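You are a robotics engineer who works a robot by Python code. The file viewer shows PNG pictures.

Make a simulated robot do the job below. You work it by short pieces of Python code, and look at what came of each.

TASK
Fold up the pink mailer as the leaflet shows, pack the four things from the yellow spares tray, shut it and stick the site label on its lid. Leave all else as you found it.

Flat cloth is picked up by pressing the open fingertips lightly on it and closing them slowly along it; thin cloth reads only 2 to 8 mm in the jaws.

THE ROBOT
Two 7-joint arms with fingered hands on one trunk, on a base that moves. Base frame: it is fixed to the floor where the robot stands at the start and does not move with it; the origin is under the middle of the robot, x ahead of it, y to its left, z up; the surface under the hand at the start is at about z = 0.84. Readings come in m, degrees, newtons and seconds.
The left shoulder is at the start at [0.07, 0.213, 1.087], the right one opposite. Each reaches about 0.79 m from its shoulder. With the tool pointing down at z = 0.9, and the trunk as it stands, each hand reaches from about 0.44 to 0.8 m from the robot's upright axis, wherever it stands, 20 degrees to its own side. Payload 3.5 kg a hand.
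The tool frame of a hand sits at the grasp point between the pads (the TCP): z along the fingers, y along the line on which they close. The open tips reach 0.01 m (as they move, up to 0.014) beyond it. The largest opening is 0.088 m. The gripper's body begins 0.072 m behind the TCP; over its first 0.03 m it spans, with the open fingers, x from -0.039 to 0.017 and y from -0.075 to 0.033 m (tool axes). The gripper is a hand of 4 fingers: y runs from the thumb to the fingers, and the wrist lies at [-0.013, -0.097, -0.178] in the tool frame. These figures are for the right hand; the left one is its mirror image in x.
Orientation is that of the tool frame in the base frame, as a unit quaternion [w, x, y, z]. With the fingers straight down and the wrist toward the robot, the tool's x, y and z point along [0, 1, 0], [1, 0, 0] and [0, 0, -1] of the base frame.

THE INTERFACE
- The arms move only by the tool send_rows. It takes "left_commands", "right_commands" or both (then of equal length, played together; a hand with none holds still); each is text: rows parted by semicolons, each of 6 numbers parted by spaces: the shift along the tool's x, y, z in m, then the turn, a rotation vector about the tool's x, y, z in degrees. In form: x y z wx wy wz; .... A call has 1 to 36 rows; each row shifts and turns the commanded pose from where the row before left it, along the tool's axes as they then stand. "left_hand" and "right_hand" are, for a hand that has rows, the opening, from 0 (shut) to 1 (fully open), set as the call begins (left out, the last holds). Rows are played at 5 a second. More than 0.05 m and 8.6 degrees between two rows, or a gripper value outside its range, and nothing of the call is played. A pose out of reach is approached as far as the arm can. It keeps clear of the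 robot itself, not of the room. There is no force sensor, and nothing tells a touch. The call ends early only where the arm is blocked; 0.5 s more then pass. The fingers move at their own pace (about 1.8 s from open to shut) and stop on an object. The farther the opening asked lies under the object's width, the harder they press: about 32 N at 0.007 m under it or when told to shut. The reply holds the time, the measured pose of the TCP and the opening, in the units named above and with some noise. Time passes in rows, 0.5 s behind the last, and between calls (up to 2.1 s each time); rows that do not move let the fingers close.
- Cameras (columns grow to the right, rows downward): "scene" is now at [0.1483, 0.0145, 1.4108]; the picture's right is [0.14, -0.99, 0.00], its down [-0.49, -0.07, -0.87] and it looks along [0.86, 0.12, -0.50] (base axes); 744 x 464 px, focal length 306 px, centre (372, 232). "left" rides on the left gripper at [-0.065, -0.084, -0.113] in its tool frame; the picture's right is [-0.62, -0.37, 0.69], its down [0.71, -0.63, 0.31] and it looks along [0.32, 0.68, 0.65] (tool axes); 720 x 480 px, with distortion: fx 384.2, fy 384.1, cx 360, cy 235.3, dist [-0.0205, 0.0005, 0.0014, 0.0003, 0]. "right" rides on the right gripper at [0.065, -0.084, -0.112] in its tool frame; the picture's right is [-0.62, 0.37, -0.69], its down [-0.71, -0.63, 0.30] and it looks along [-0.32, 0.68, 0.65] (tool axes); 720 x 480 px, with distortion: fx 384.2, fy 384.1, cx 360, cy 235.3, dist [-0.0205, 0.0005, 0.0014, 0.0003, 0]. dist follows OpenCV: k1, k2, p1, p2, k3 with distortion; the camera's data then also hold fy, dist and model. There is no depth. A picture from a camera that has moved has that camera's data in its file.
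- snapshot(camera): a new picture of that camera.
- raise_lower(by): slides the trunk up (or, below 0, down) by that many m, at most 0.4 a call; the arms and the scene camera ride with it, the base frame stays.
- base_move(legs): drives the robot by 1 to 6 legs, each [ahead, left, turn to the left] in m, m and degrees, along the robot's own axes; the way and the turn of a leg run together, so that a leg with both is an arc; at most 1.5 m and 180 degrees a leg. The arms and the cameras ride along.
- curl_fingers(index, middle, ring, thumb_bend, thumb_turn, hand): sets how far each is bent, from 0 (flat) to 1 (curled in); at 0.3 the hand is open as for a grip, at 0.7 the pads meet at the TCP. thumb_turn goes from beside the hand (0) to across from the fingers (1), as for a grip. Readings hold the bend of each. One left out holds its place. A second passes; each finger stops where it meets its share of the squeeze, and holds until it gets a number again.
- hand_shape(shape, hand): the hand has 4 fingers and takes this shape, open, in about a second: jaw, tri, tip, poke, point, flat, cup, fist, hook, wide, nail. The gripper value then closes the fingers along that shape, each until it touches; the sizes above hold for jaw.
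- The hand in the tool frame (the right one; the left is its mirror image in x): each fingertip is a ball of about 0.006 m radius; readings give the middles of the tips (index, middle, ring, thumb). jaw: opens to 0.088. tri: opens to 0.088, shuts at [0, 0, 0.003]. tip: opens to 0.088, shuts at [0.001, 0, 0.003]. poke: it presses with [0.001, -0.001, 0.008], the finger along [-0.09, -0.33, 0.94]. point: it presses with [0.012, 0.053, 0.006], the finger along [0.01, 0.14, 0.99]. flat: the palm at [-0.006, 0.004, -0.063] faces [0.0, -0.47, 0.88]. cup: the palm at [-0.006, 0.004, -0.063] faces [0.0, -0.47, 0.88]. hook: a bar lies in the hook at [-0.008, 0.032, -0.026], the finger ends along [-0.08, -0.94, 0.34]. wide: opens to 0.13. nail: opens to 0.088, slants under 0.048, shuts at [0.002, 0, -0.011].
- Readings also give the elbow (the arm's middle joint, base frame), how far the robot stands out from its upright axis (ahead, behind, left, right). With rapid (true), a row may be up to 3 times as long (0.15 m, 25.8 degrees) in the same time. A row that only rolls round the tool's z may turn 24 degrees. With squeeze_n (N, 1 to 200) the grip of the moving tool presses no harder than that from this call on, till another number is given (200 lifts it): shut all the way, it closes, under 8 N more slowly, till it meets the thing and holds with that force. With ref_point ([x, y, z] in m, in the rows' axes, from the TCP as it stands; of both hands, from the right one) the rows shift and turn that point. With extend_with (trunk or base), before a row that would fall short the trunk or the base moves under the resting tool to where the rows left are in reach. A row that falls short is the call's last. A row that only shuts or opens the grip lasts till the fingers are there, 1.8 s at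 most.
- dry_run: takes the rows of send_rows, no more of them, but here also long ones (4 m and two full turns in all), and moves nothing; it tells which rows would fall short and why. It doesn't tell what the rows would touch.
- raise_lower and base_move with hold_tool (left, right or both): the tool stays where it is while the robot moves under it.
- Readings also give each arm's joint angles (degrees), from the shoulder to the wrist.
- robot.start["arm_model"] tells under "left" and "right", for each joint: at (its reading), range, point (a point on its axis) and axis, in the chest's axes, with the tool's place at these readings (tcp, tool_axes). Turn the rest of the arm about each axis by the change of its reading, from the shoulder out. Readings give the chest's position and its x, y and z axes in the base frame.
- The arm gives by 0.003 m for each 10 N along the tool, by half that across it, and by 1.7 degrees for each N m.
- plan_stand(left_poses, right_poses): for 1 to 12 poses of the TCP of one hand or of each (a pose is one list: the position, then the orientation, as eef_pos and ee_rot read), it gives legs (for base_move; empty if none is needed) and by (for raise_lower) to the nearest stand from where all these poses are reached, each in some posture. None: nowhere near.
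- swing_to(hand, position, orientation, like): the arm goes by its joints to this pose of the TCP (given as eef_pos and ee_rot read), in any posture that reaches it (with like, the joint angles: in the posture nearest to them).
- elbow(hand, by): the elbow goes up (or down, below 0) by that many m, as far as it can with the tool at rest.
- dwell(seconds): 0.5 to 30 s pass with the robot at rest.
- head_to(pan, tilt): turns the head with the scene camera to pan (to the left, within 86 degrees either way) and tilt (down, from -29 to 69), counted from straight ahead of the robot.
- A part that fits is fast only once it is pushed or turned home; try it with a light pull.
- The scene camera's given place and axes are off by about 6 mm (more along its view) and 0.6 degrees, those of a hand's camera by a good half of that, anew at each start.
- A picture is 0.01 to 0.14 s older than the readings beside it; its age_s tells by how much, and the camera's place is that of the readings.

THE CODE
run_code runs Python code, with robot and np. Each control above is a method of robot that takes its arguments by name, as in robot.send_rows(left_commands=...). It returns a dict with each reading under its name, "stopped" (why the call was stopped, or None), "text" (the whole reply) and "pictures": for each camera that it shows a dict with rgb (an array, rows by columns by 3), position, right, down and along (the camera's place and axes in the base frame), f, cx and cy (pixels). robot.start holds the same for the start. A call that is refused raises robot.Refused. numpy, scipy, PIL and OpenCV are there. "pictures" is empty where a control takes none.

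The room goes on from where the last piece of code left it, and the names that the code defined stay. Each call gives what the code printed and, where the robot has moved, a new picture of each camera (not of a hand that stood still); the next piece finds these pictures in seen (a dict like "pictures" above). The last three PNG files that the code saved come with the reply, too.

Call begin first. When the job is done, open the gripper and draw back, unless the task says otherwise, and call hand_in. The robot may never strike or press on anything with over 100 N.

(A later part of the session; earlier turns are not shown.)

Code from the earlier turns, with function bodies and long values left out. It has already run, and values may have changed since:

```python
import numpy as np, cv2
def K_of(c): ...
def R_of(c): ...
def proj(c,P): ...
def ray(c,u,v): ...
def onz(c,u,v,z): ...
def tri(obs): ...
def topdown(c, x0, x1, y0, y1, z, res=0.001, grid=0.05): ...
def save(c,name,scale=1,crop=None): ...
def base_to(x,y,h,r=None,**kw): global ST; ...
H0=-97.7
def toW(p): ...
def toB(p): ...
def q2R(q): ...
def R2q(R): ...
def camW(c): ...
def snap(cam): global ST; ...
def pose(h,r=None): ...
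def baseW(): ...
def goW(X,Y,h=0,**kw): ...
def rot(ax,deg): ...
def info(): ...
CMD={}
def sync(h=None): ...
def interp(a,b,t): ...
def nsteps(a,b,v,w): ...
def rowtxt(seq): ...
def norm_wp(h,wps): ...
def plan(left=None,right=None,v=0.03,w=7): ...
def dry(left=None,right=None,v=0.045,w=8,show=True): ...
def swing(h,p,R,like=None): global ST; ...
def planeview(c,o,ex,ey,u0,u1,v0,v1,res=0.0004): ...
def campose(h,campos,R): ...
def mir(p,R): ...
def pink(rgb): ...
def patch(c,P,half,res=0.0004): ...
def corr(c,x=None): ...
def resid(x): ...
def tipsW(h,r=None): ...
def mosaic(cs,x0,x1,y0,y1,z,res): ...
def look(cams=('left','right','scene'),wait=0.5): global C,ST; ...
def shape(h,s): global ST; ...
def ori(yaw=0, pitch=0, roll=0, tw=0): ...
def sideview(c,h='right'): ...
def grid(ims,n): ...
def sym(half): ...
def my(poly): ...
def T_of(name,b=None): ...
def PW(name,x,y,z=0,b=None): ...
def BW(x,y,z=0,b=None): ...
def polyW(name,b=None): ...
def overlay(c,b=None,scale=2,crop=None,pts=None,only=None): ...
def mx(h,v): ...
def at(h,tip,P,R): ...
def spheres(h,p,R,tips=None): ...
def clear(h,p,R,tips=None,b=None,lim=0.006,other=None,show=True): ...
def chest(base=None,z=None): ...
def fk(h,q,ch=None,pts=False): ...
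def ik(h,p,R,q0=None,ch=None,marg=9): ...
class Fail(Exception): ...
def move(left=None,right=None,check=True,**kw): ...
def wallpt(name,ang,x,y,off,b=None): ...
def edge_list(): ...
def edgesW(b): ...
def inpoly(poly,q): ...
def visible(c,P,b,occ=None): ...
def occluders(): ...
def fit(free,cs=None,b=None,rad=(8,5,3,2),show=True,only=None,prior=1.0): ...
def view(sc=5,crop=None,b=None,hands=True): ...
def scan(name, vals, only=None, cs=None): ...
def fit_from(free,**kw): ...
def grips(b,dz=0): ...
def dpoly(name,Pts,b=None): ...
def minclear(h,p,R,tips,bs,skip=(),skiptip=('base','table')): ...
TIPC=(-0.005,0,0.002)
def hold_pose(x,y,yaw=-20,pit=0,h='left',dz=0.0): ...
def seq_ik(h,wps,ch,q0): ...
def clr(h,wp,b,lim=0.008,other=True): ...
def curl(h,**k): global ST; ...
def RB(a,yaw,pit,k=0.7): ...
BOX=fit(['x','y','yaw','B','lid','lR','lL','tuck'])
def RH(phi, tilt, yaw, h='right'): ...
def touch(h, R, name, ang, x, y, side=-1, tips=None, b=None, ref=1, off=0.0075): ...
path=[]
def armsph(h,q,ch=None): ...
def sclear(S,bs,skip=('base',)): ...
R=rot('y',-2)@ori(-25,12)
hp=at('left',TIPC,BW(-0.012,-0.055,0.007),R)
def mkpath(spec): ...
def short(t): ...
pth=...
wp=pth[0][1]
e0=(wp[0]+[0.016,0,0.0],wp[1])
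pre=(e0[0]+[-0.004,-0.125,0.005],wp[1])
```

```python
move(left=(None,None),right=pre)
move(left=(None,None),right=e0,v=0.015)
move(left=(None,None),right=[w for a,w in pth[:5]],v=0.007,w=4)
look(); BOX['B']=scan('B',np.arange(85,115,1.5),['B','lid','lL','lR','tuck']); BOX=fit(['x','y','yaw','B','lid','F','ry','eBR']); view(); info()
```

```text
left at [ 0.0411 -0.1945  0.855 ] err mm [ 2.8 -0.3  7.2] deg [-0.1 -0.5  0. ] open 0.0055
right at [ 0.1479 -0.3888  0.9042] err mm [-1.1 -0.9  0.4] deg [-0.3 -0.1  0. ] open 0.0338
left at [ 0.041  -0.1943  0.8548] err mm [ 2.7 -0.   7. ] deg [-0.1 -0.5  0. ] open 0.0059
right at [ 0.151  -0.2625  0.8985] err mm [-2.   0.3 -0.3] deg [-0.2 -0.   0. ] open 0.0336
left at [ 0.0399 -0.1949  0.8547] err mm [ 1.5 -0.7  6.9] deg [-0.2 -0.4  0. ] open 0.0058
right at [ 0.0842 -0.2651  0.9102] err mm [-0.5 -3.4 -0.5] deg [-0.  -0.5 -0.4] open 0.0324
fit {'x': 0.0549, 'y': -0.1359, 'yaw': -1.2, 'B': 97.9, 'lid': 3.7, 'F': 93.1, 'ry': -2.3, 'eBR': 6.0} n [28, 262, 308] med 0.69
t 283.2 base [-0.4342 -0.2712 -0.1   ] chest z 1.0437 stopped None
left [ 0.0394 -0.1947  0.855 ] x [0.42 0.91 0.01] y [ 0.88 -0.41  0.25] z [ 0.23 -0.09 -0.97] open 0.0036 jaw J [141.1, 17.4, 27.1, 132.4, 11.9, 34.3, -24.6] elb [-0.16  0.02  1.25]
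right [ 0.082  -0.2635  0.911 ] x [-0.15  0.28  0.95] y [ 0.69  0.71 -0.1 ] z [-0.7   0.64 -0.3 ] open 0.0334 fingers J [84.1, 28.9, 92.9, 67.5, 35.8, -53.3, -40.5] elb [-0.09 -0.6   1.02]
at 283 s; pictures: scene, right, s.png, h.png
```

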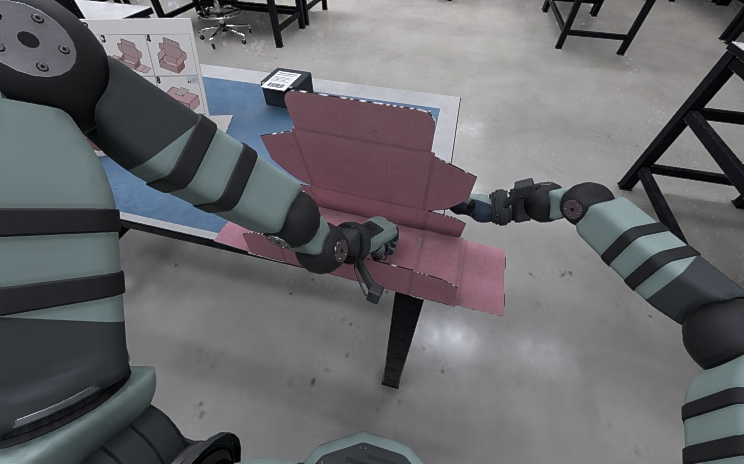

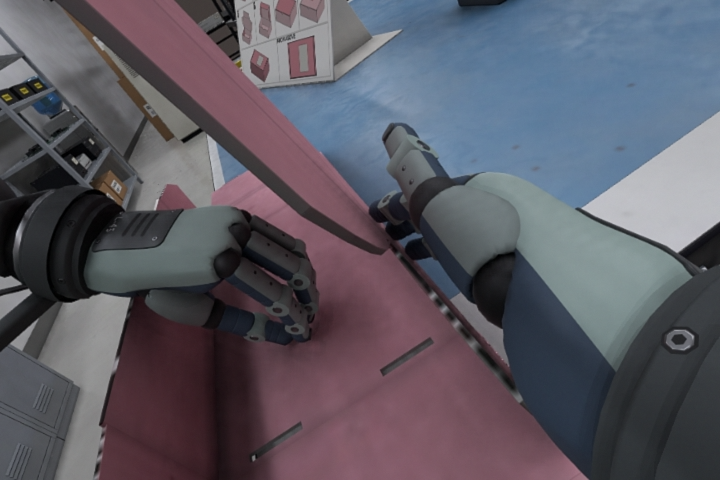

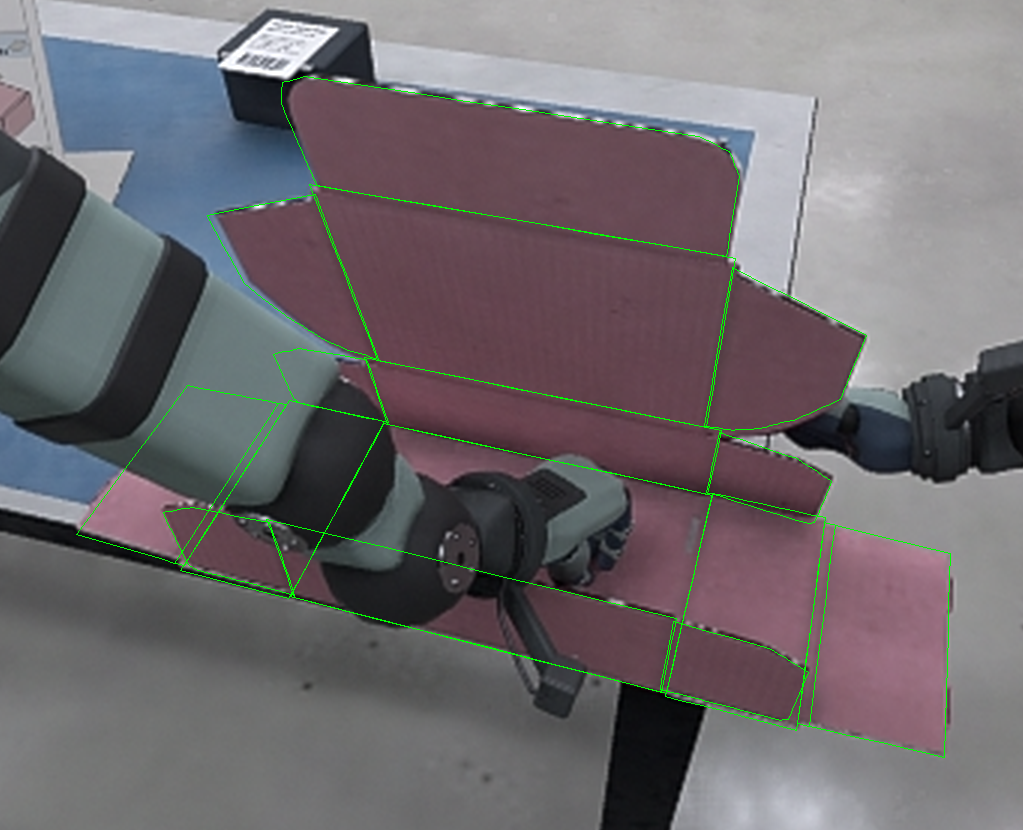

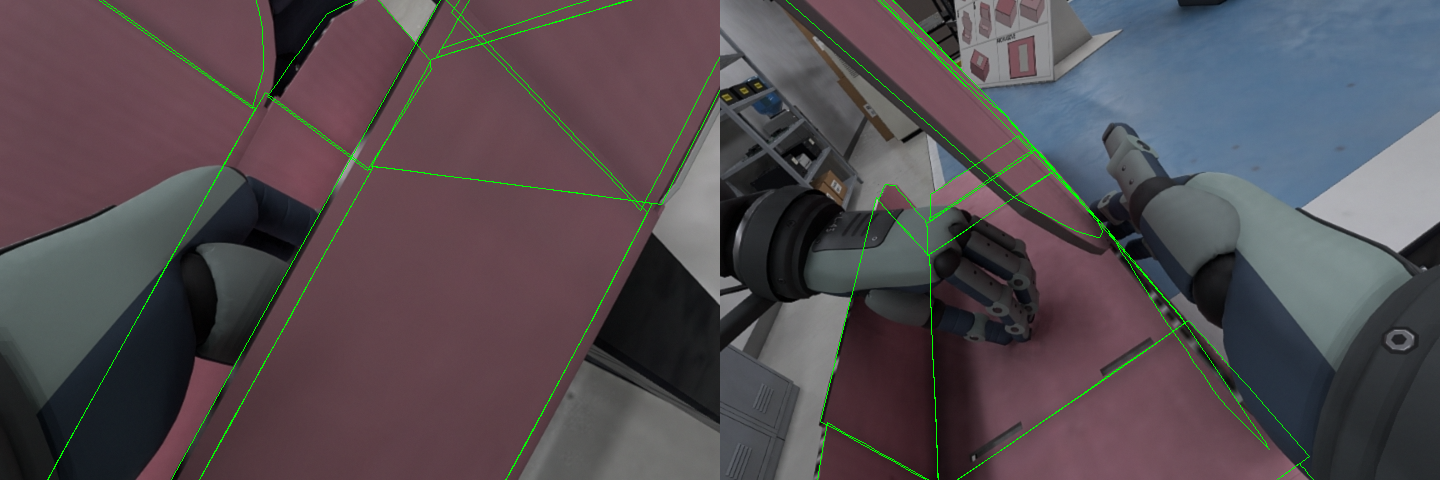

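```python
move(left=(None,None),right=[w for a,w in pth[5:]],v=0.006,w=4,hold=2)
look(); BOX['B']=scan('B',np.arange(110,135,1.5),['B','lid','lL','lR','tuck']); BOX=fit(['x','y','z','yaw','B','lid','F','ry','eBR','lR','lL']); view(); info()
```

```text
left at [ 0.0397 -0.1947  0.8545] err mm [ 1.4 -0.5  6.7] deg [-0.2 -0.4  0. ] open 0.0062
right at [ 0.062  -0.2669  0.8907] err mm [-1.3 -1.8  2.7] deg [ 0.1 -0.5 -0.2] open 0.0334
fit {'x': 0.0561, 'y': -0.1343, 'z': 0.844, 'yaw': -1.5, 'B': 122.0, 'lid': 3.8, 'F': 92.6, 'ry': -2.4, 'eBR': 6.4, 'lR': 8.9, 'lL': 6.0} n [28, 267, 296] med 0.92
t 286.2 base [-0.4342 -0.2712 -0.1   ] chest z 1.0437 stopped None
left [ 0.0407 -0.1943  0.8548] x [0.42 0.91 0.01] y [ 0.88 -0.41  0.25] z [ 0.23 -0.09 -0.97] open 0.0058 jaw J [141.0, 17.4, 27.1, 132.5, 11.8, 34.5, -24.6] elb [-0.16  0.02  1.25]
right [ 0.0633 -0.2668  0.8912] x [-0.55  0.29  0.79] y [0.61 0.78 0.14] z [-0.58  0.55 -0.6 ] open 0.0351 fingers J [88.6, 33.8, 86.4, 80.0, 29.9, -44.3, -56.8] elb [-0.1  -0.63  1.04]
at 286 s; pictures: scene, right, s.png, h.png
```

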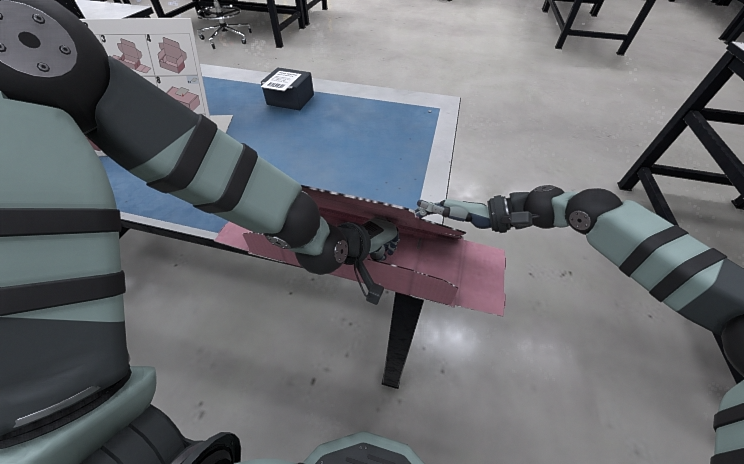

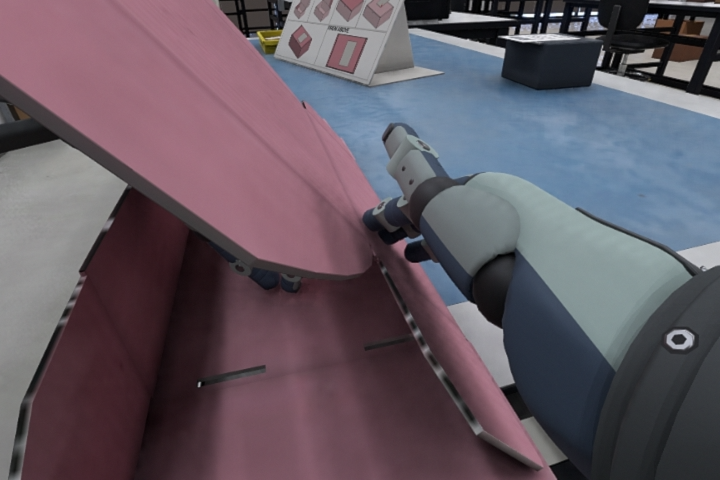

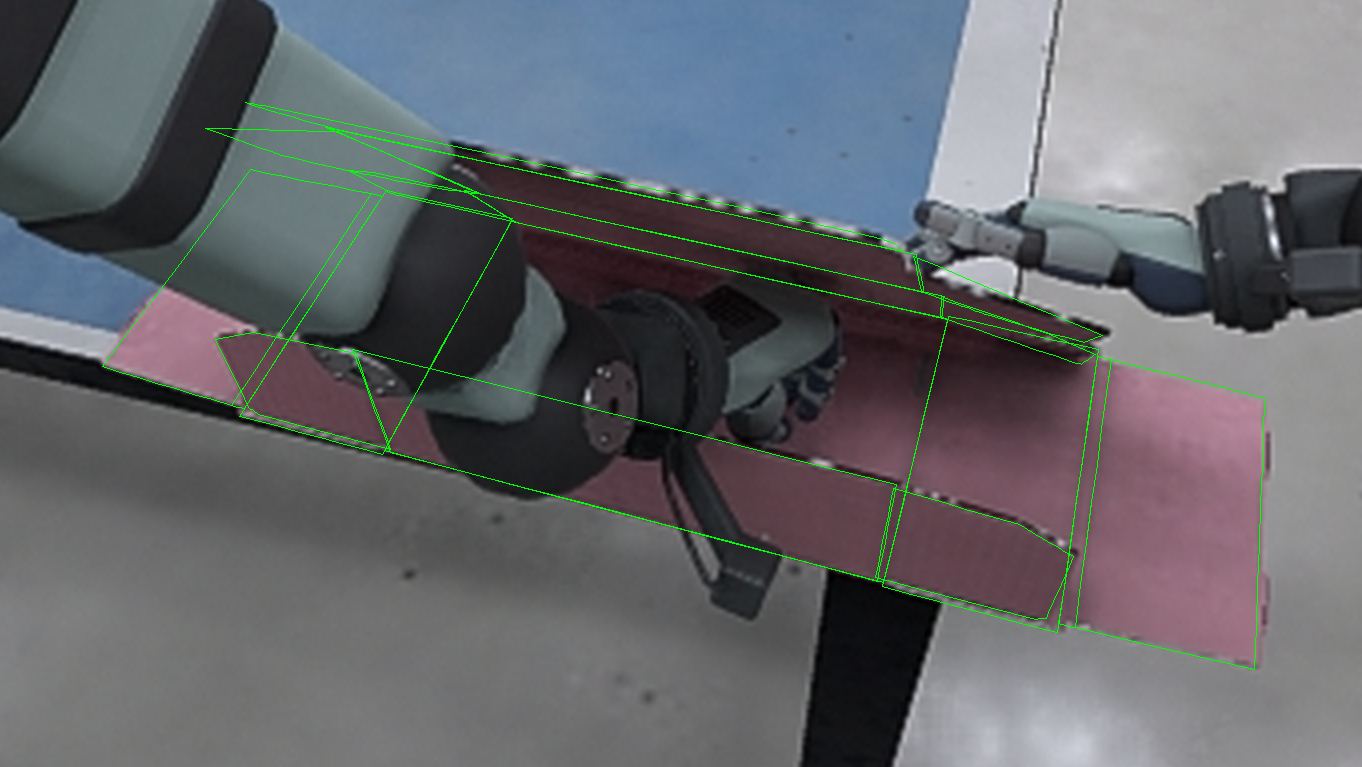

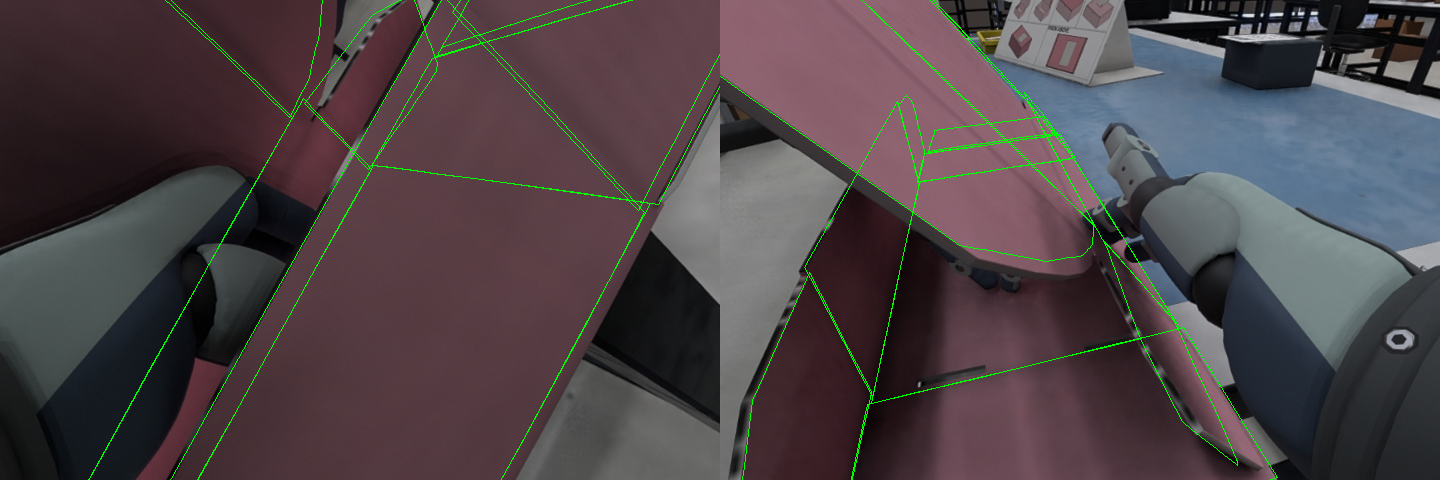

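```python
move(left=(None,None),right=[w for a,w in pth[5:1:-1]],v=0.008,w=4)
look(); BOX.update(ry=0,z=0.844,F=90); BOX['B']=scan('B',np.arange(70,105,1),['B','lid','lL','lR','tuck']); BOX=fit(['x','y','yaw','B','lid','F','ry','eBR','lR','lL','tuck']); view(); info()
```

```text
left at [ 0.0411 -0.1948  0.855 ] err mm [ 2.7 -0.5  7.2] deg [-0.2 -0.5  0. ] open 0.0058
right at [ 0.1142 -0.2662  0.9158] err mm [-0.9 -0.8  0.9] deg [-0.3 -0.4 -0.1] open 0.0345
fit {'x': 0.0557, 'y': -0.1365, 'yaw': -1.0, 'B': 81.1, 'lid': 8.1, 'F': 94.5, 'ry': -2.5, 'eBR': 5.2, 'lR': 13.6, 'lL': 6.9, 'tuck': 6.8} n [34, 266, 330] med 0.90
t 290.2 base [-0.4342 -0.2713 -0.1   ] chest z 1.0465 stopped None
left [ 0.0411 -0.1948  0.855 ] x [0.42 0.91 0.02] y [ 0.88 -0.41  0.25] z [ 0.23 -0.09 -0.97] open 0.0058 jaw J [140.4, 17.4, 27.0, 132.3, 11.6, 34.8, -24.9] elb [-0.16  0.02  1.25]
right [ 0.1141 -0.2659  0.9159] x [0.11 0.25 0.96] y [ 0.7   0.67 -0.26] z [-0.71  0.7  -0.1 ] open 0.0345 fingers J [83.1, 21.9, 93.4, 51.0, 40.6, -62.6, -34.1] elb [-0.08 -0.57  1.01]
at 290 s; pictures: scene, right, s.png, h.png
```

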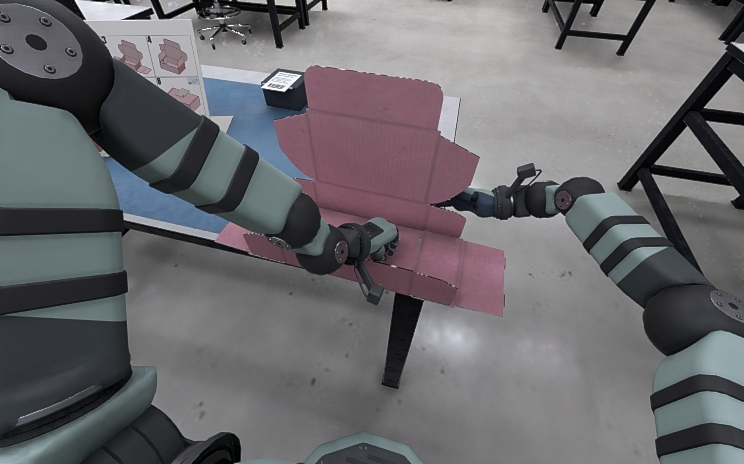

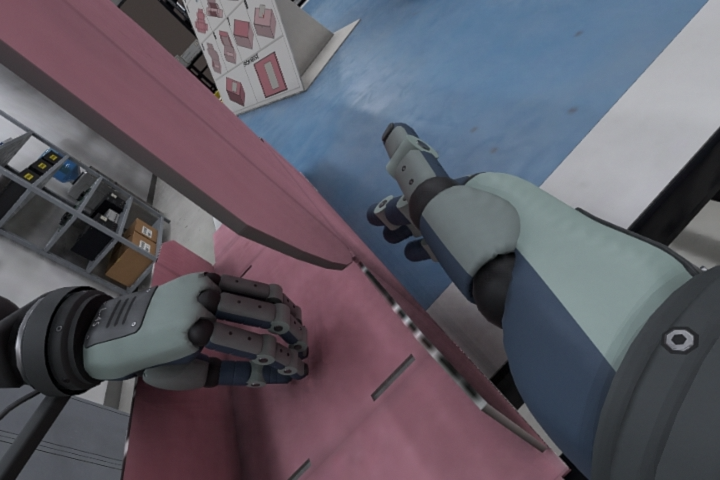

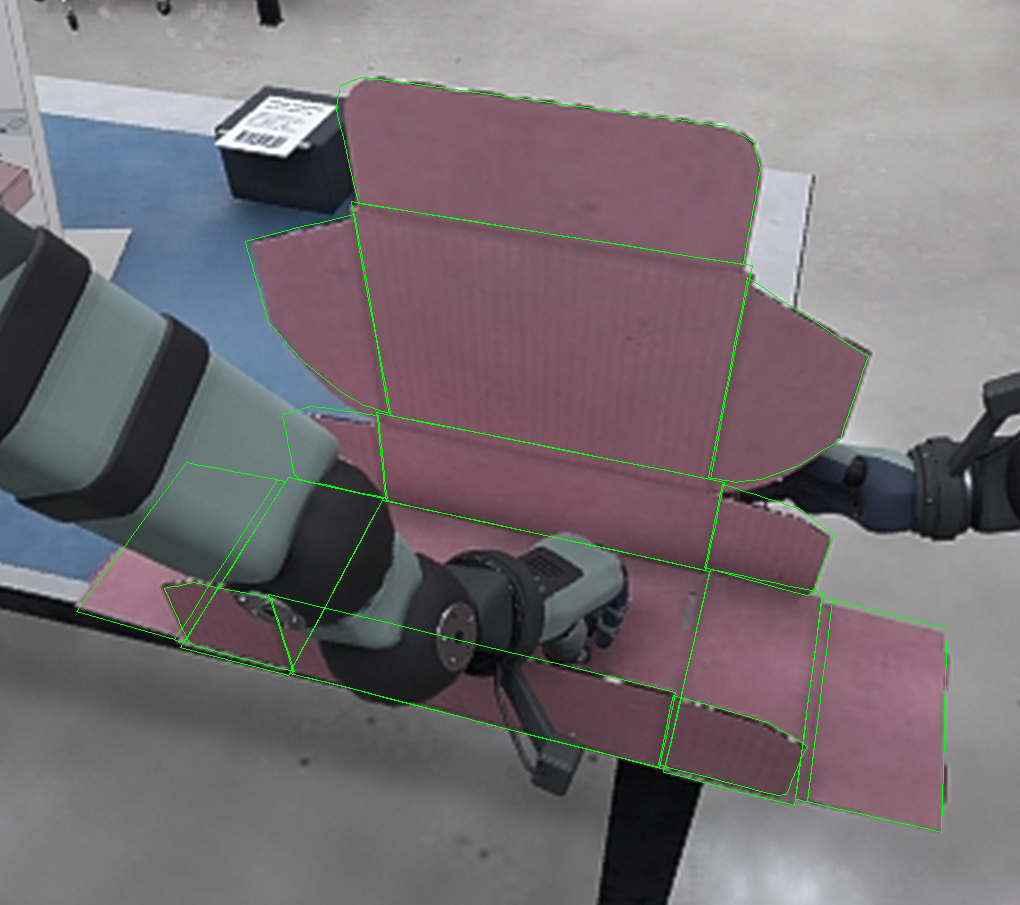

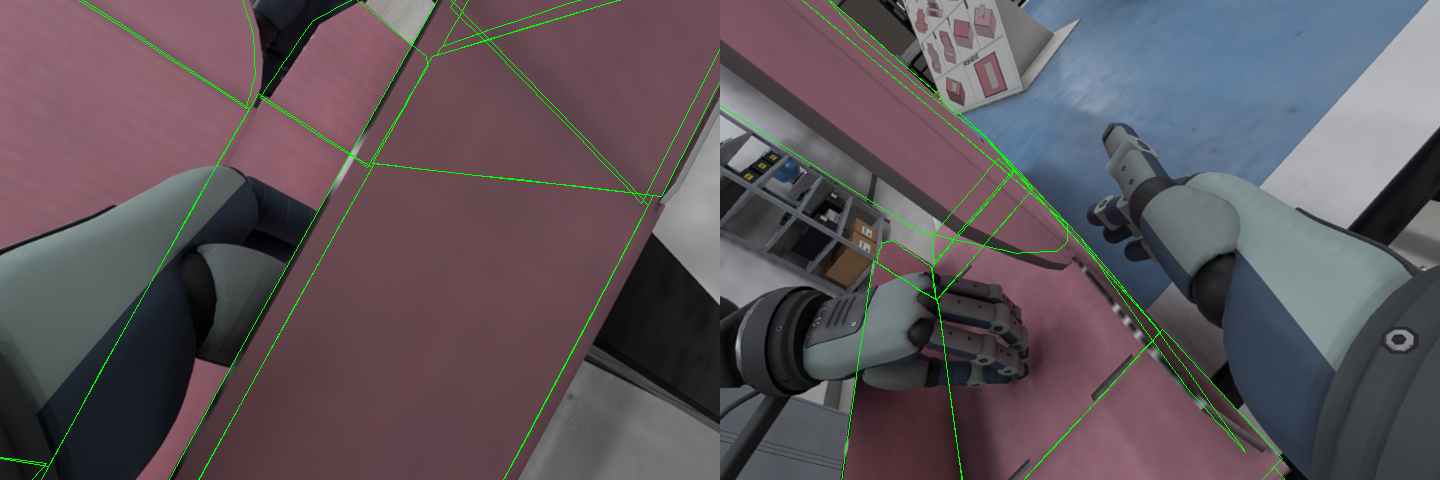

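```python
move(left=(CMD['left'][0]+[0.0,0,0.03],None),v=0.01)
move(left=[(CMD['left'][0]+[-0.0,0.02,0.07],None),(np.array([-0.03,0.03,1.0]),ori(-40,0))],v=0.02)
move(right=(CMD['right'][0]+[0.01,-0.13,0.01],None),v=0.02)
move(right=(np.array([0.04,-0.40,0.99]),ori(50,5)))
look(); BOX.update(ry=0,B=88,lid=2,lR=6,F=90); BOX=fit(['x','y','yaw','B','lid','F','eBR','eBL','eFL','eFR','lR','lL','tuck']); view(); info()
```

```text
left at [ 0.0372 -0.1948  0.8776] err mm [-1.1 -0.5 -0.2] deg [-0.  -0.1 -0.1] open 0.0041
left at [-0.0327  0.0294  1.0013] err mm [-2.7 -0.6  1.3] deg [-0.3 -0.2  0.2] open 0.0041
right at [ 0.1239 -0.3966  0.926 ] err mm [-1.2 -1.2  1.1] deg [-0.  -0.3 -0. ] open 0.0345
right at [ 0.0386 -0.3978  0.9909] err mm [-1.4  2.2  0.9] deg [-0.3 -0.3  0.2] open 0.0345
fit {'x': 0.0532, 'y': -0.136, 'yaw': -1.3, 'B': 87.5, 'lid': 1.2, 'F': 89.9, 'eBR': -0.9, 'eBL': -1.3, 'eFL': -2.4, 'eFR': -0.7, 'lR': 4.2, 'lL': 1.9, 'tuck': 5.8} n [295, 332, 587] med 0.57
t 300.9 base [-0.4342 -0.2713 -0.1   ] chest z 1.0459 stopped None
left [-0.0325  0.0294  1.001 ] x [ 0.64  0.77 -0.  ] y [ 0.77 -0.64  0.  ] z [ 0. -0. -1.] open 0.0041 jaw J [167.7, 75.5, 46.2, 118.7, 71.2, -27.6, -78.9] elb [-0.32  0.22  1.13]
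right [ 0.0388 -0.3978  0.9906] x [-0.77  0.64 -0.  ] y [0.64 0.77 0.09] z [ 0.06  0.06 -1.  ] open 0.0345 fingers J [133.0, 51.3, 70.6, 115.0, 49.9, -16.6, -64.2] elb [-0.21 -0.7   1.18]
at 301 s; pictures: scene, right, left, s.png, h.png
```

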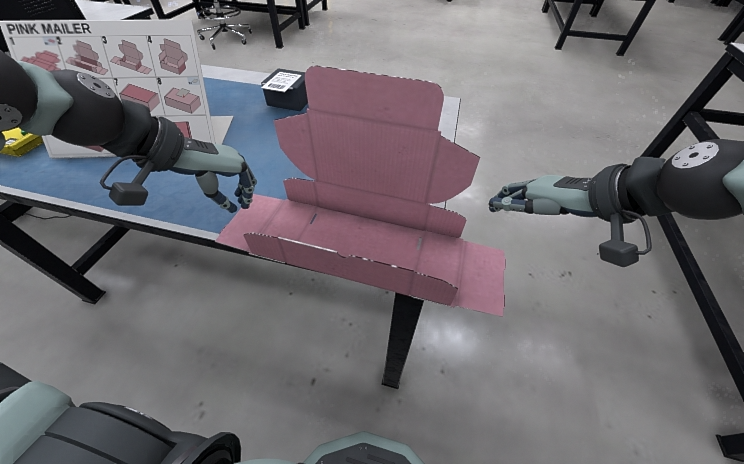

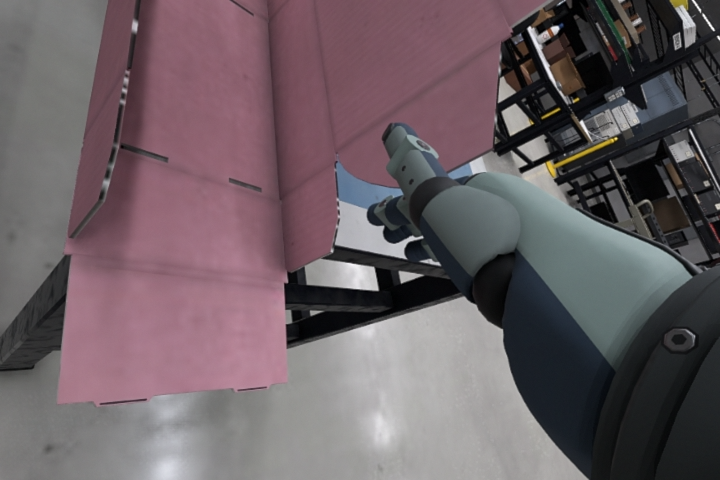

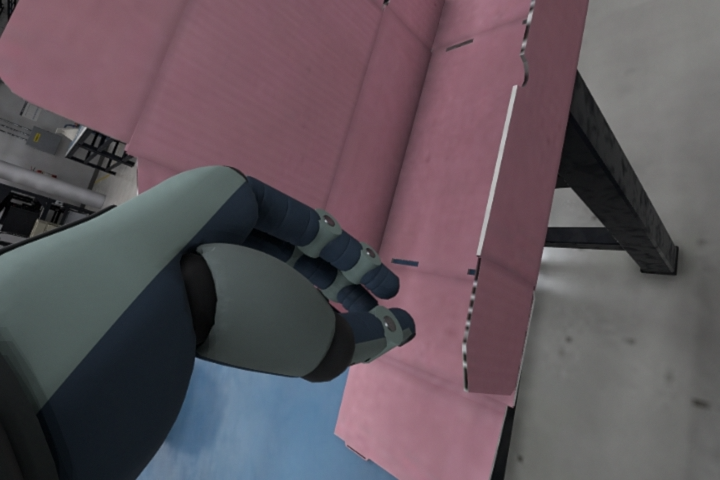

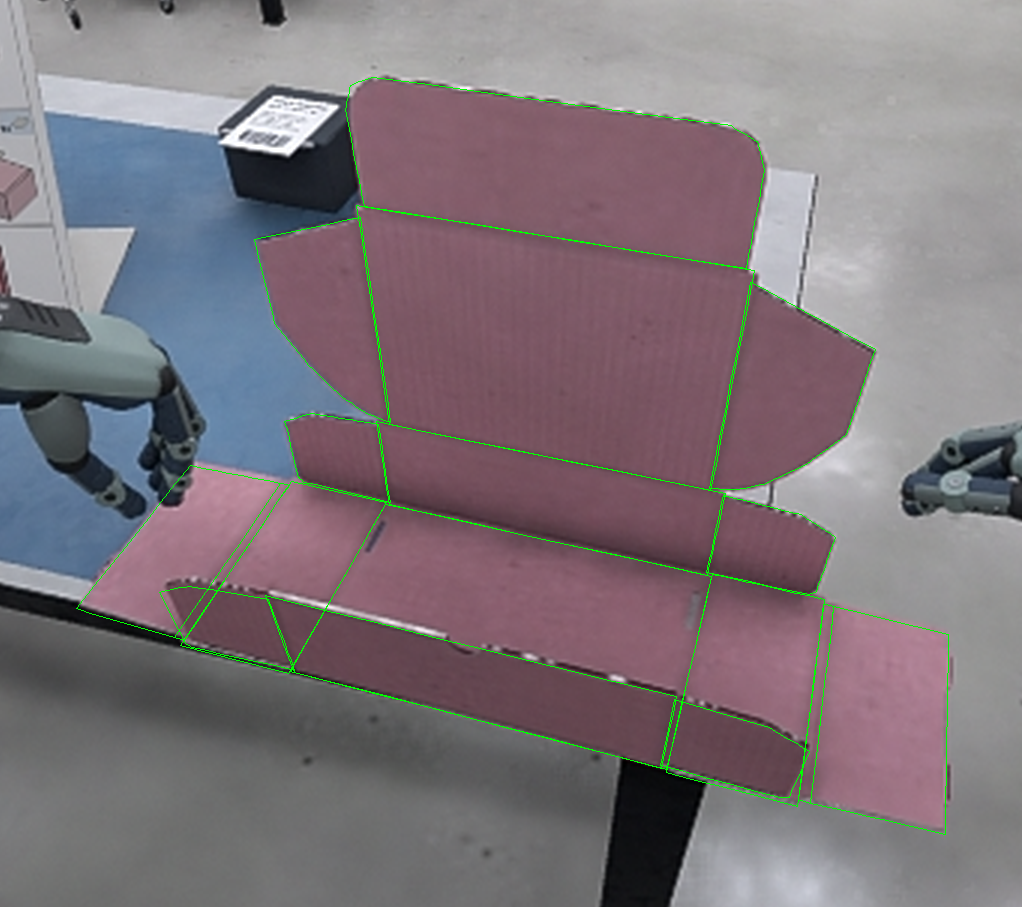

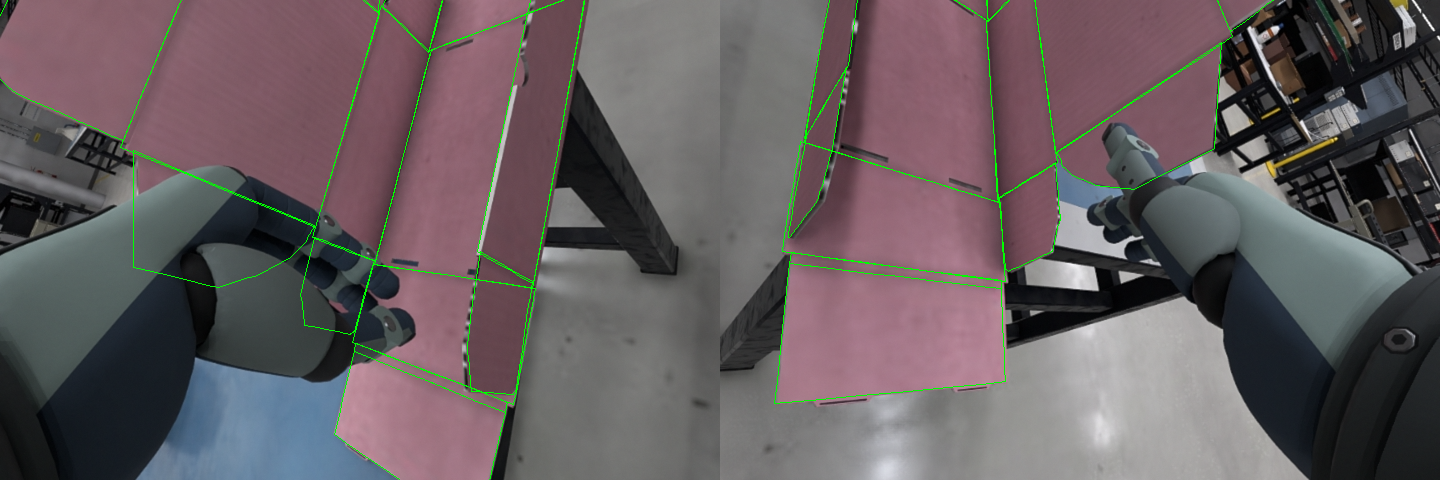

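```python
BOX.update(eBR=0,eBL=0,eFL=0,eFR=0)
move(left=(np.array([-0.06,-0.02,1.02]),ori(-30,0)),right=(np.array([0.02,-0.53,1.02]),ori(45,5)))
goW(-0.45,-0.135); ST=robot.head_to(pan=0,tilt=50); sync()
def pointer(h):
    shape(h,'point'); curl(h,index=0)
pointer('right'); PT=np.array(ST['right_fingertips']); 
def M(h,R): return R if h=='right' else np.diag([1,-1,1.])@R@np.diag([-1,1,1.])
def oriB(h,yaw,pit=0,roll=0): return rot('z',BOX['yaw'])@M(h,ori(yaw,pit,roll))
def earpath(h,ear,spec,z=0.042,pit=12):
    sg=-1 if h=='right' else 1; sx=-1 if ear[1]=='F' else 1
    return [(a,at(h,PT[0],wallpt(ear,a,sx*(0.0785+z),sg*(0.1195+r),-o),oriB(h,yw,pit))) for a,r,o,yw in spec]
SF=[(-12,0.06,0.008,45),(0,0.06,0.008,45),(20,0.058,0.008,48),(45,0.056,0.008,55),(70,0.056,0.008,62),(95,0.056,0.008,68),(115,0.056,0.008,74),(130,0.056,0.008,78)]
SB=[(-10,0.062,0.009,82),(0,0.062,0.009,82),(20,0.06,0.008,80),(45,0.056,0.008,76),(70,0.056,0.008,74),(95,0.056,0.008,74),(115,0.056,0.008,76),(130,0.056,0.008,78)]
pF=earpath('right','eFR',SF); pB=earpath('right','eBR',SB)
for a,w in pF: print(a,clr('right',w,{**BOX,'eFR':max(a,0)},0.008,False))
for a,w in pB: print(a,clr('right',w,{**BOX,'eFR':92,'eBR':max(a,0)},0.008,False))
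hp=hold_pose(0.005,0.02,-35); print(clr('left',hp,BOX,0.015,False))
print(short(dry(right=[w for a,w in pF],show=False)['text'])); print(short(dry(right=[w for a,w in pB],show=False)['text'])); print(short(dry(left=hp,show=False)['text']))
look(); BOX=fit(['x','y','yaw','B','F']); info()
```

```text
left at [-0.0618 -0.021   1.0184] err mm [-1.8 -1.  -1.6] deg [-0.1  0.  -0.1] open 0.0041
right at [ 0.0164 -0.5311  1.0228] err mm [-3.6 -1.1  2.8] deg [ 0.1 -0.   0.1] open 0.0345
base None [0.6442, 1.0165, -97.7]
baseW [-0.4521 -0.1376  0.    ]
[[0.0104, 0.0776, -0.0152], [-0.0081, -0.0061, -0.0485], [-0.0212, -0.0079, -0.0533], [0.0142, 0.0261, -0.0217]] [0.03, 1.0, 1.0, 0.99, 0.87]
-12 {}
0 {'f0/eFR': 1}
20 {'f0/eFR': 1}
45 {'f0/eFR': 1}
70 {'f0/eFR': 1}
95 {'f0/eFR': 1}
115 {'f0/eFR': 1}
130 {'f0/eFR': 1}
-10 {}
0 {'f0/eBR': 0}
20 {'f0/eBR': 1}
45 {'f0/eBR': 1}
70 {'f0/eBR': 1}
95 {'f0/eBR': 1}
115 {'f0/eBR': 1}
130 {'f0/eBR': 1}
{'f0/base': -1, 'f1/base': 0, 'f2/base': 2, 'thumb/base': -1, 'f0/table': 0, 'f1/table': 2, 'f2/table': 4, 'thumb/table': 1}
right hand would fall short: row 5 (row 5: joint 4 at its end (1 is at the shoulder); short by 0.008 m and 0.0 degrees; another posture of the arm reaches the last pose; 
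every row is in reach
every row is in reach
fit {'x': 0.054, 'y': -0.1355, 'yaw': -1.3, 'B': 87.7, 'F': 89.4} n [265, 361, 583] med 0.53
t 309.3 base [-0.4522 -0.1375  0.    ] chest z 1.0485 stopped None
left [-0.0786  0.1184  1.02  ] x [ 0.5   0.87 -0.  ] y [ 0.87 -0.5   0.  ] z [-0. -0. -1.] open 0.0041 jaw J [162.8, 72.8, 62.1, 131.7, 74.4, -24.1, -53.3] elb [-0.34  0.35  1.15]
right [ 0.0011 -0.3936  1.0237] x [-0.71  0.7  -0.  ] y [0.7  0.71 0.09] z [ 0.06  0.06 -1.  ] open 0.039 fingers J [145.3, 68.6, 66.1, 111.1, 64.2, -27.0, -79.7] elb [-0.29 -0.61  1.15]
at 309 s; pictures: scene, right, left
```

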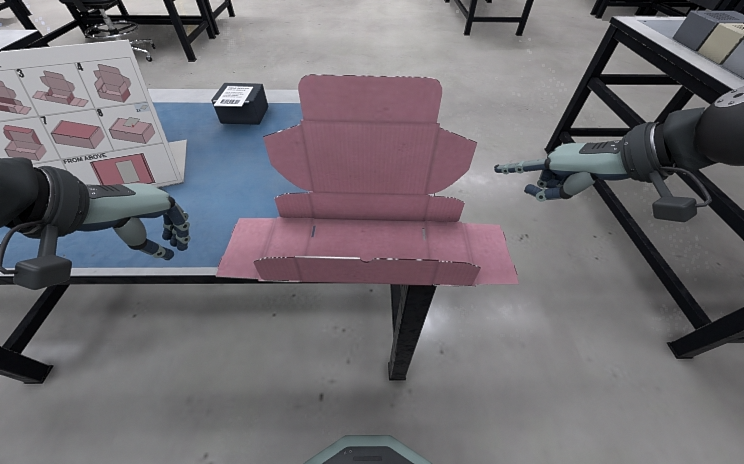

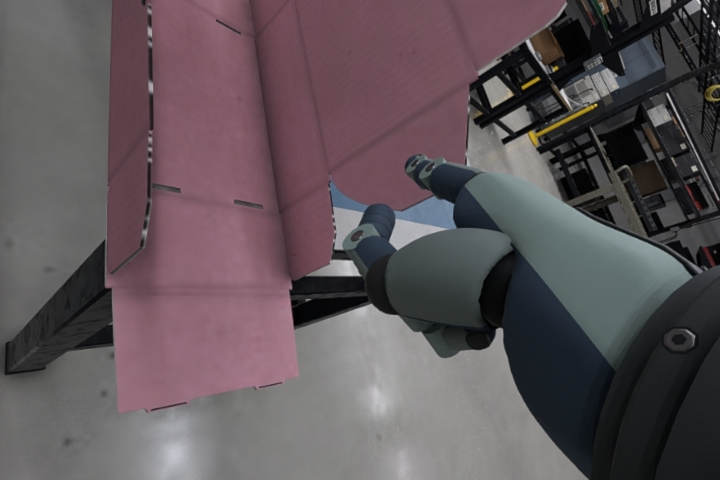

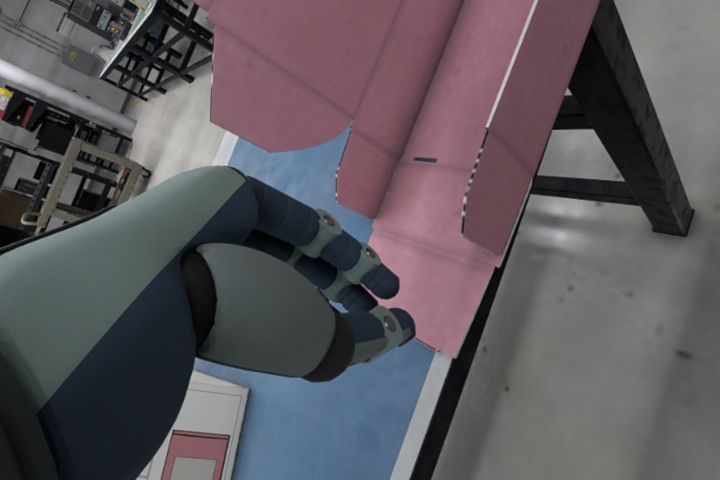

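```python
goW(-0.48,-0.135); sync()
def press(h,hp,depth=0.004,up=0.11,**kw):
    move(**{h:(hp[0]+[0,0,up],hp[1])},**kw)
    move(**{h:(hp[0]+[0,0,0.012],hp[1])},v=0.02,quiet=True)
    move(**{h:(hp[0]+[0,0,-depth],hp[1])},v=0.005)
def other(h): return 'left' if h=='right' else 'right'
def mv(h,wps,**kw): move(**{h:wps,other(h):(None,None)},**kw)
press('left',hold_pose(0.005,0.02,-35))
SF=[(-18,0.062,0.008,56),(0,0.06,0.008,56),(20,0.058,0.008,56),(45,0.056,0.008,58),(70,0.056,0.008,62),(95,0.056,0.008,68),(115,0.056,0.008,74),(133,0.056,0.008,78)]
pF=earpath('right','eFR',SF); w0=pF[0][1]
mv('right',[(w0[0]+[0,-0.02,0.07],w0[1]),w0])
mv('right',[w for a,w in pF[1:]],v=0.007,hold=2)
look(); BOX['eFR']=scan('eFR',np.arange(100,140,2)); BOX=fit(['x','y','yaw','F','eFR']); 
mv('right',[w for a,w in pF[6:2:-1]],v=0.01)
look(); BOX['eFR']=scan('eFR',np.arange(60,110,2)); BOX=fit(['x','y','yaw','F','eFR']); view()
```

```text
base None [0.6509, 1.042, -98.0]
baseW [-0.4783 -0.1344 -0.3   ]
left at [ 0.0643 -0.1215  0.9598] err mm [ 7.7 -1.7 -3.2] deg [ 0.4  0.1 -0. ] open 0.0041
left at [ 0.0625 -0.1221  0.8619] err mm [ 5.9 -2.4 -3.1] deg [ 0.4  0.1 -0. ] open 0.0041
left at [ 0.062  -0.1219  0.8537] err mm [ 5.4 -2.2  4.7] deg [ 0.1 -0.  -0. ] open 0.0047
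left at [ 0.0633 -0.1235  0.853 ] err mm [ 6.7 -3.8  4. ] deg [-0.2 -0.1  0. ] open 0.0046
right at [-0.0839 -0.3744  0.8506] err mm [ 5.4 -0.  -4.1] deg [0.1 0.3 0. ] open 0.0391
left at [ 0.0632 -0.1207  0.8537] err mm [ 6.6 -1.   4.7] deg [-0.1  0.5 -0. ] open 0.0057
right at [ 0.0169 -0.2938  0.8539] err mm [ 4.1  1.3 -1.6] deg [ 0.2  0.1 -0.1] open 0.0399
fit {'x': 0.073, 'y': -0.1394, 'yaw': 7.9, 'F': 75.8, 'eFR': 139.6} n [114, 140, 243] med 0.99
left at [ 0.0637 -0.1218  0.8535] err mm [ 7.1 -2.   4.5] deg [-0.2  0.1 -0. ] open 0.0025
right at [-0.0206 -0.3662  0.8518] err mm [ 5.5 -0.5 -3.5] deg [ 0.1  0.2 -0.2] open 0.0399
fit {'x': 0.0753, 'y': -0.1521, 'yaw': 8.1, 'F': 75.7, 'eFR': 90.1} n [117, 105, 245] med 0.88
at 329 s; pictures: scene, right, left, s.png, h.png
```

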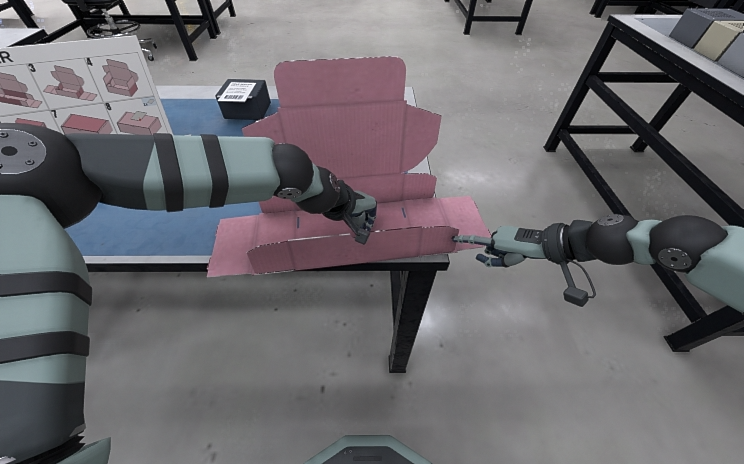

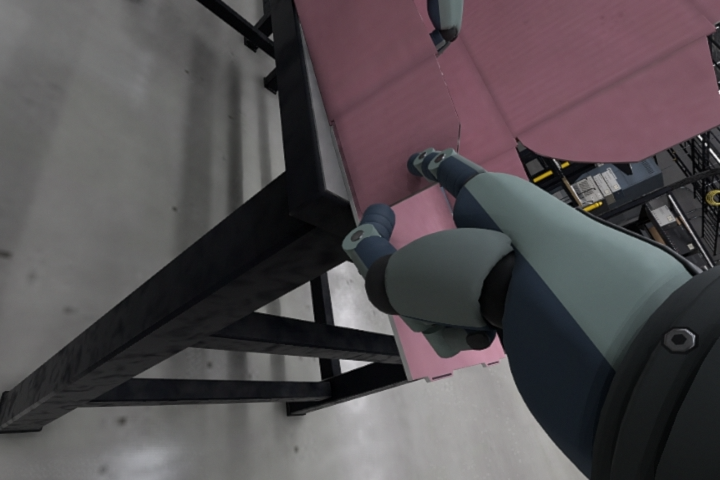

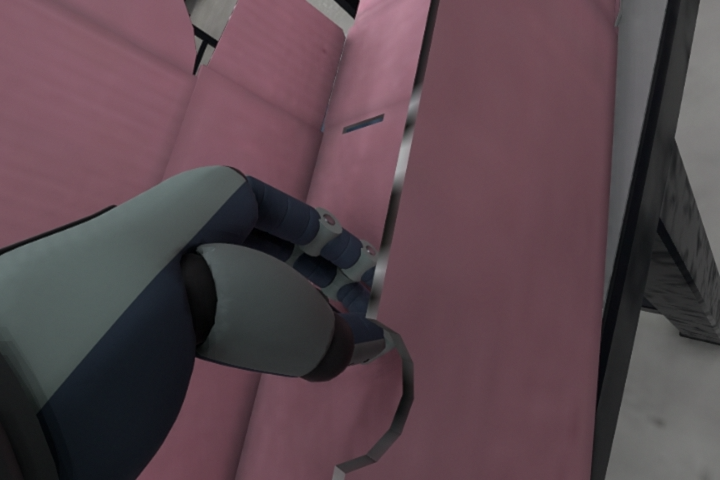

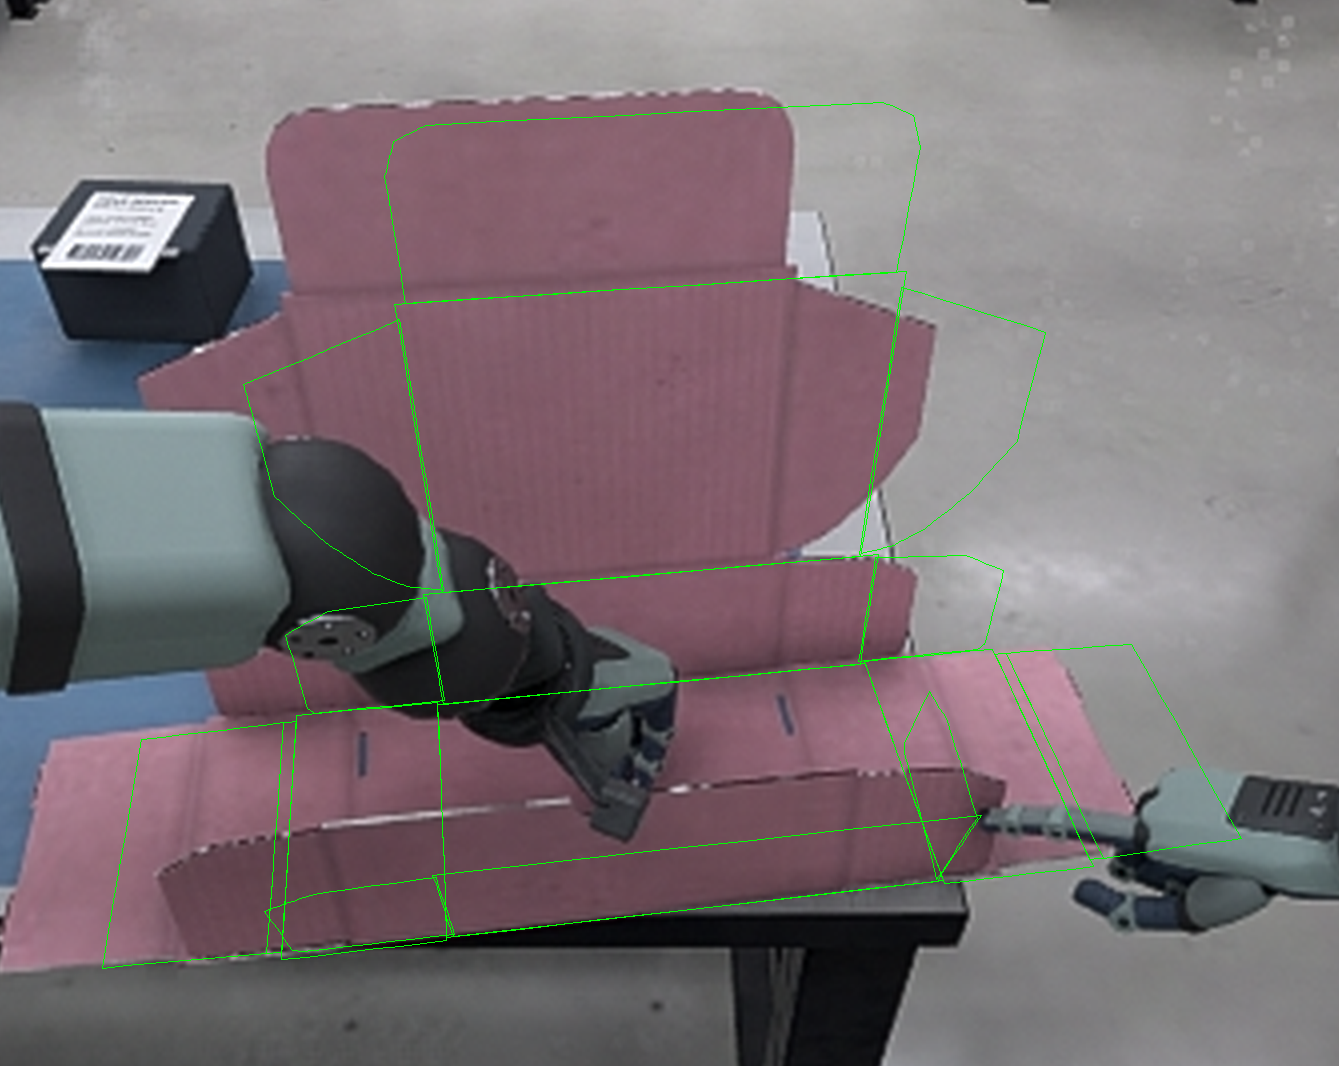

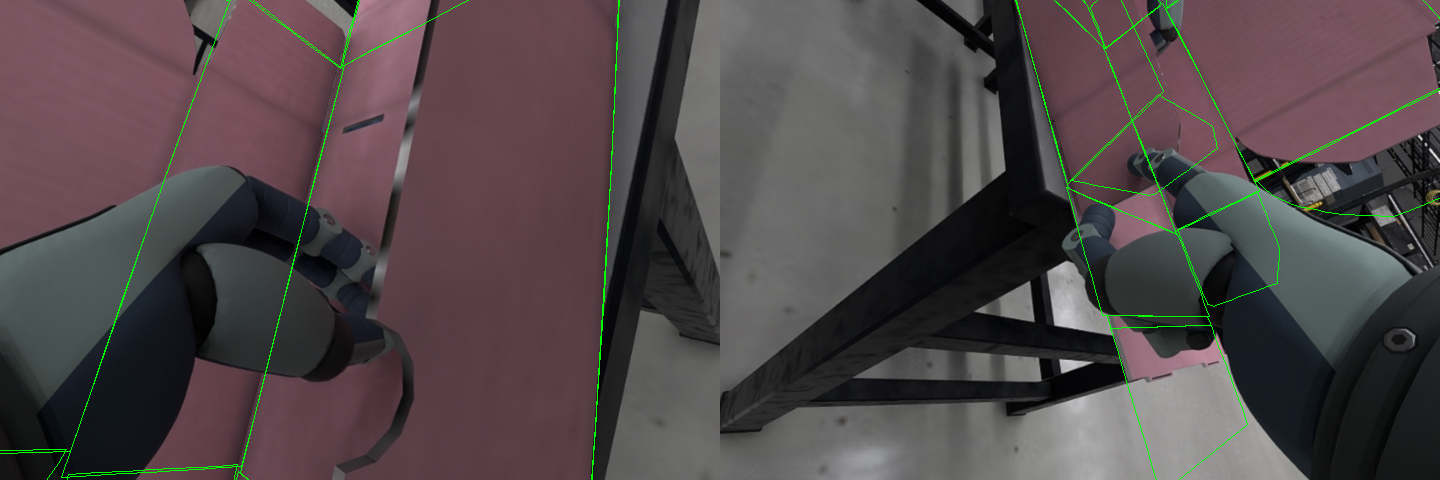

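```python
def goW(X,Y,h=0,**kw):
    global ST
    p=toB([X,Y,0]); base_to(p[0],p[1],H0+h,**kw); ST=robot.dwell(seconds=0.8); print('baseW',baseW())
    if not kw: sync()
mv('right',(CMD['right'][0]+[-0.04,-0.03,0.01],None),v=0.015)
move(left=(CMD['left'][0]+[0.01,0,0.11],None),v=0.02)
ST=robot.dwell(seconds=0.8); sync()
look(); BOX=fit_from(['x','y','yaw','F','B','eFR'],x=0.078,y=-0.108,yaw=8,F=90,eFR=12); view(); info()
```

```text
left at [ 0.0641 -0.1213  0.8536] err mm [ 7.5 -1.6  4.6] deg [-0.1  0.  -0. ] open 0.0038
right at [-0.0595 -0.3972  0.8615] err mm [ 6.6 -1.5 -3.8] deg [ 0.1  0.1 -0.2] open 0.0399
left at [ 0.0737 -0.1217  0.9558] err mm [ 7.1 -2.  -3.2] deg [ 0.2  0.4 -0.1] open 0.0044
fit {'x': 0.0674, 'y': -0.104, 'yaw': 7.8, 'F': 99.3, 'B': 84.0, 'eFR': -1.2} n [234, 123, 536] med 0.55
t 333.1 base [-0.4782 -0.1344 -0.3   ] chest z 1.0481 stopped None
left [ 0.0725 -0.1219  0.9559] x [ 0.58  0.82 -0.  ] y [ 0.82 -0.58 -0.01] z [-0.01  0.   -1.  ] open 0.0044 jaw J [127.3, 18.5, 64.1, 92.1, 46.2, -10.1, -43.4] elb [-0.17  0.15  1.21]
right [-0.0586 -0.3965  0.8612] x [-0.83  0.55  0.01] y [0.54 0.81 0.21] z [ 0.11  0.18 -0.98] open 0.0399 fingers J [133.2, 87.2, 49.3, 121.8, 43.8, -18.9, -103.1] elb [-0.37 -0.64  1.06]
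at 333 s; pictures: scene, right, left, s.png, h.png
```

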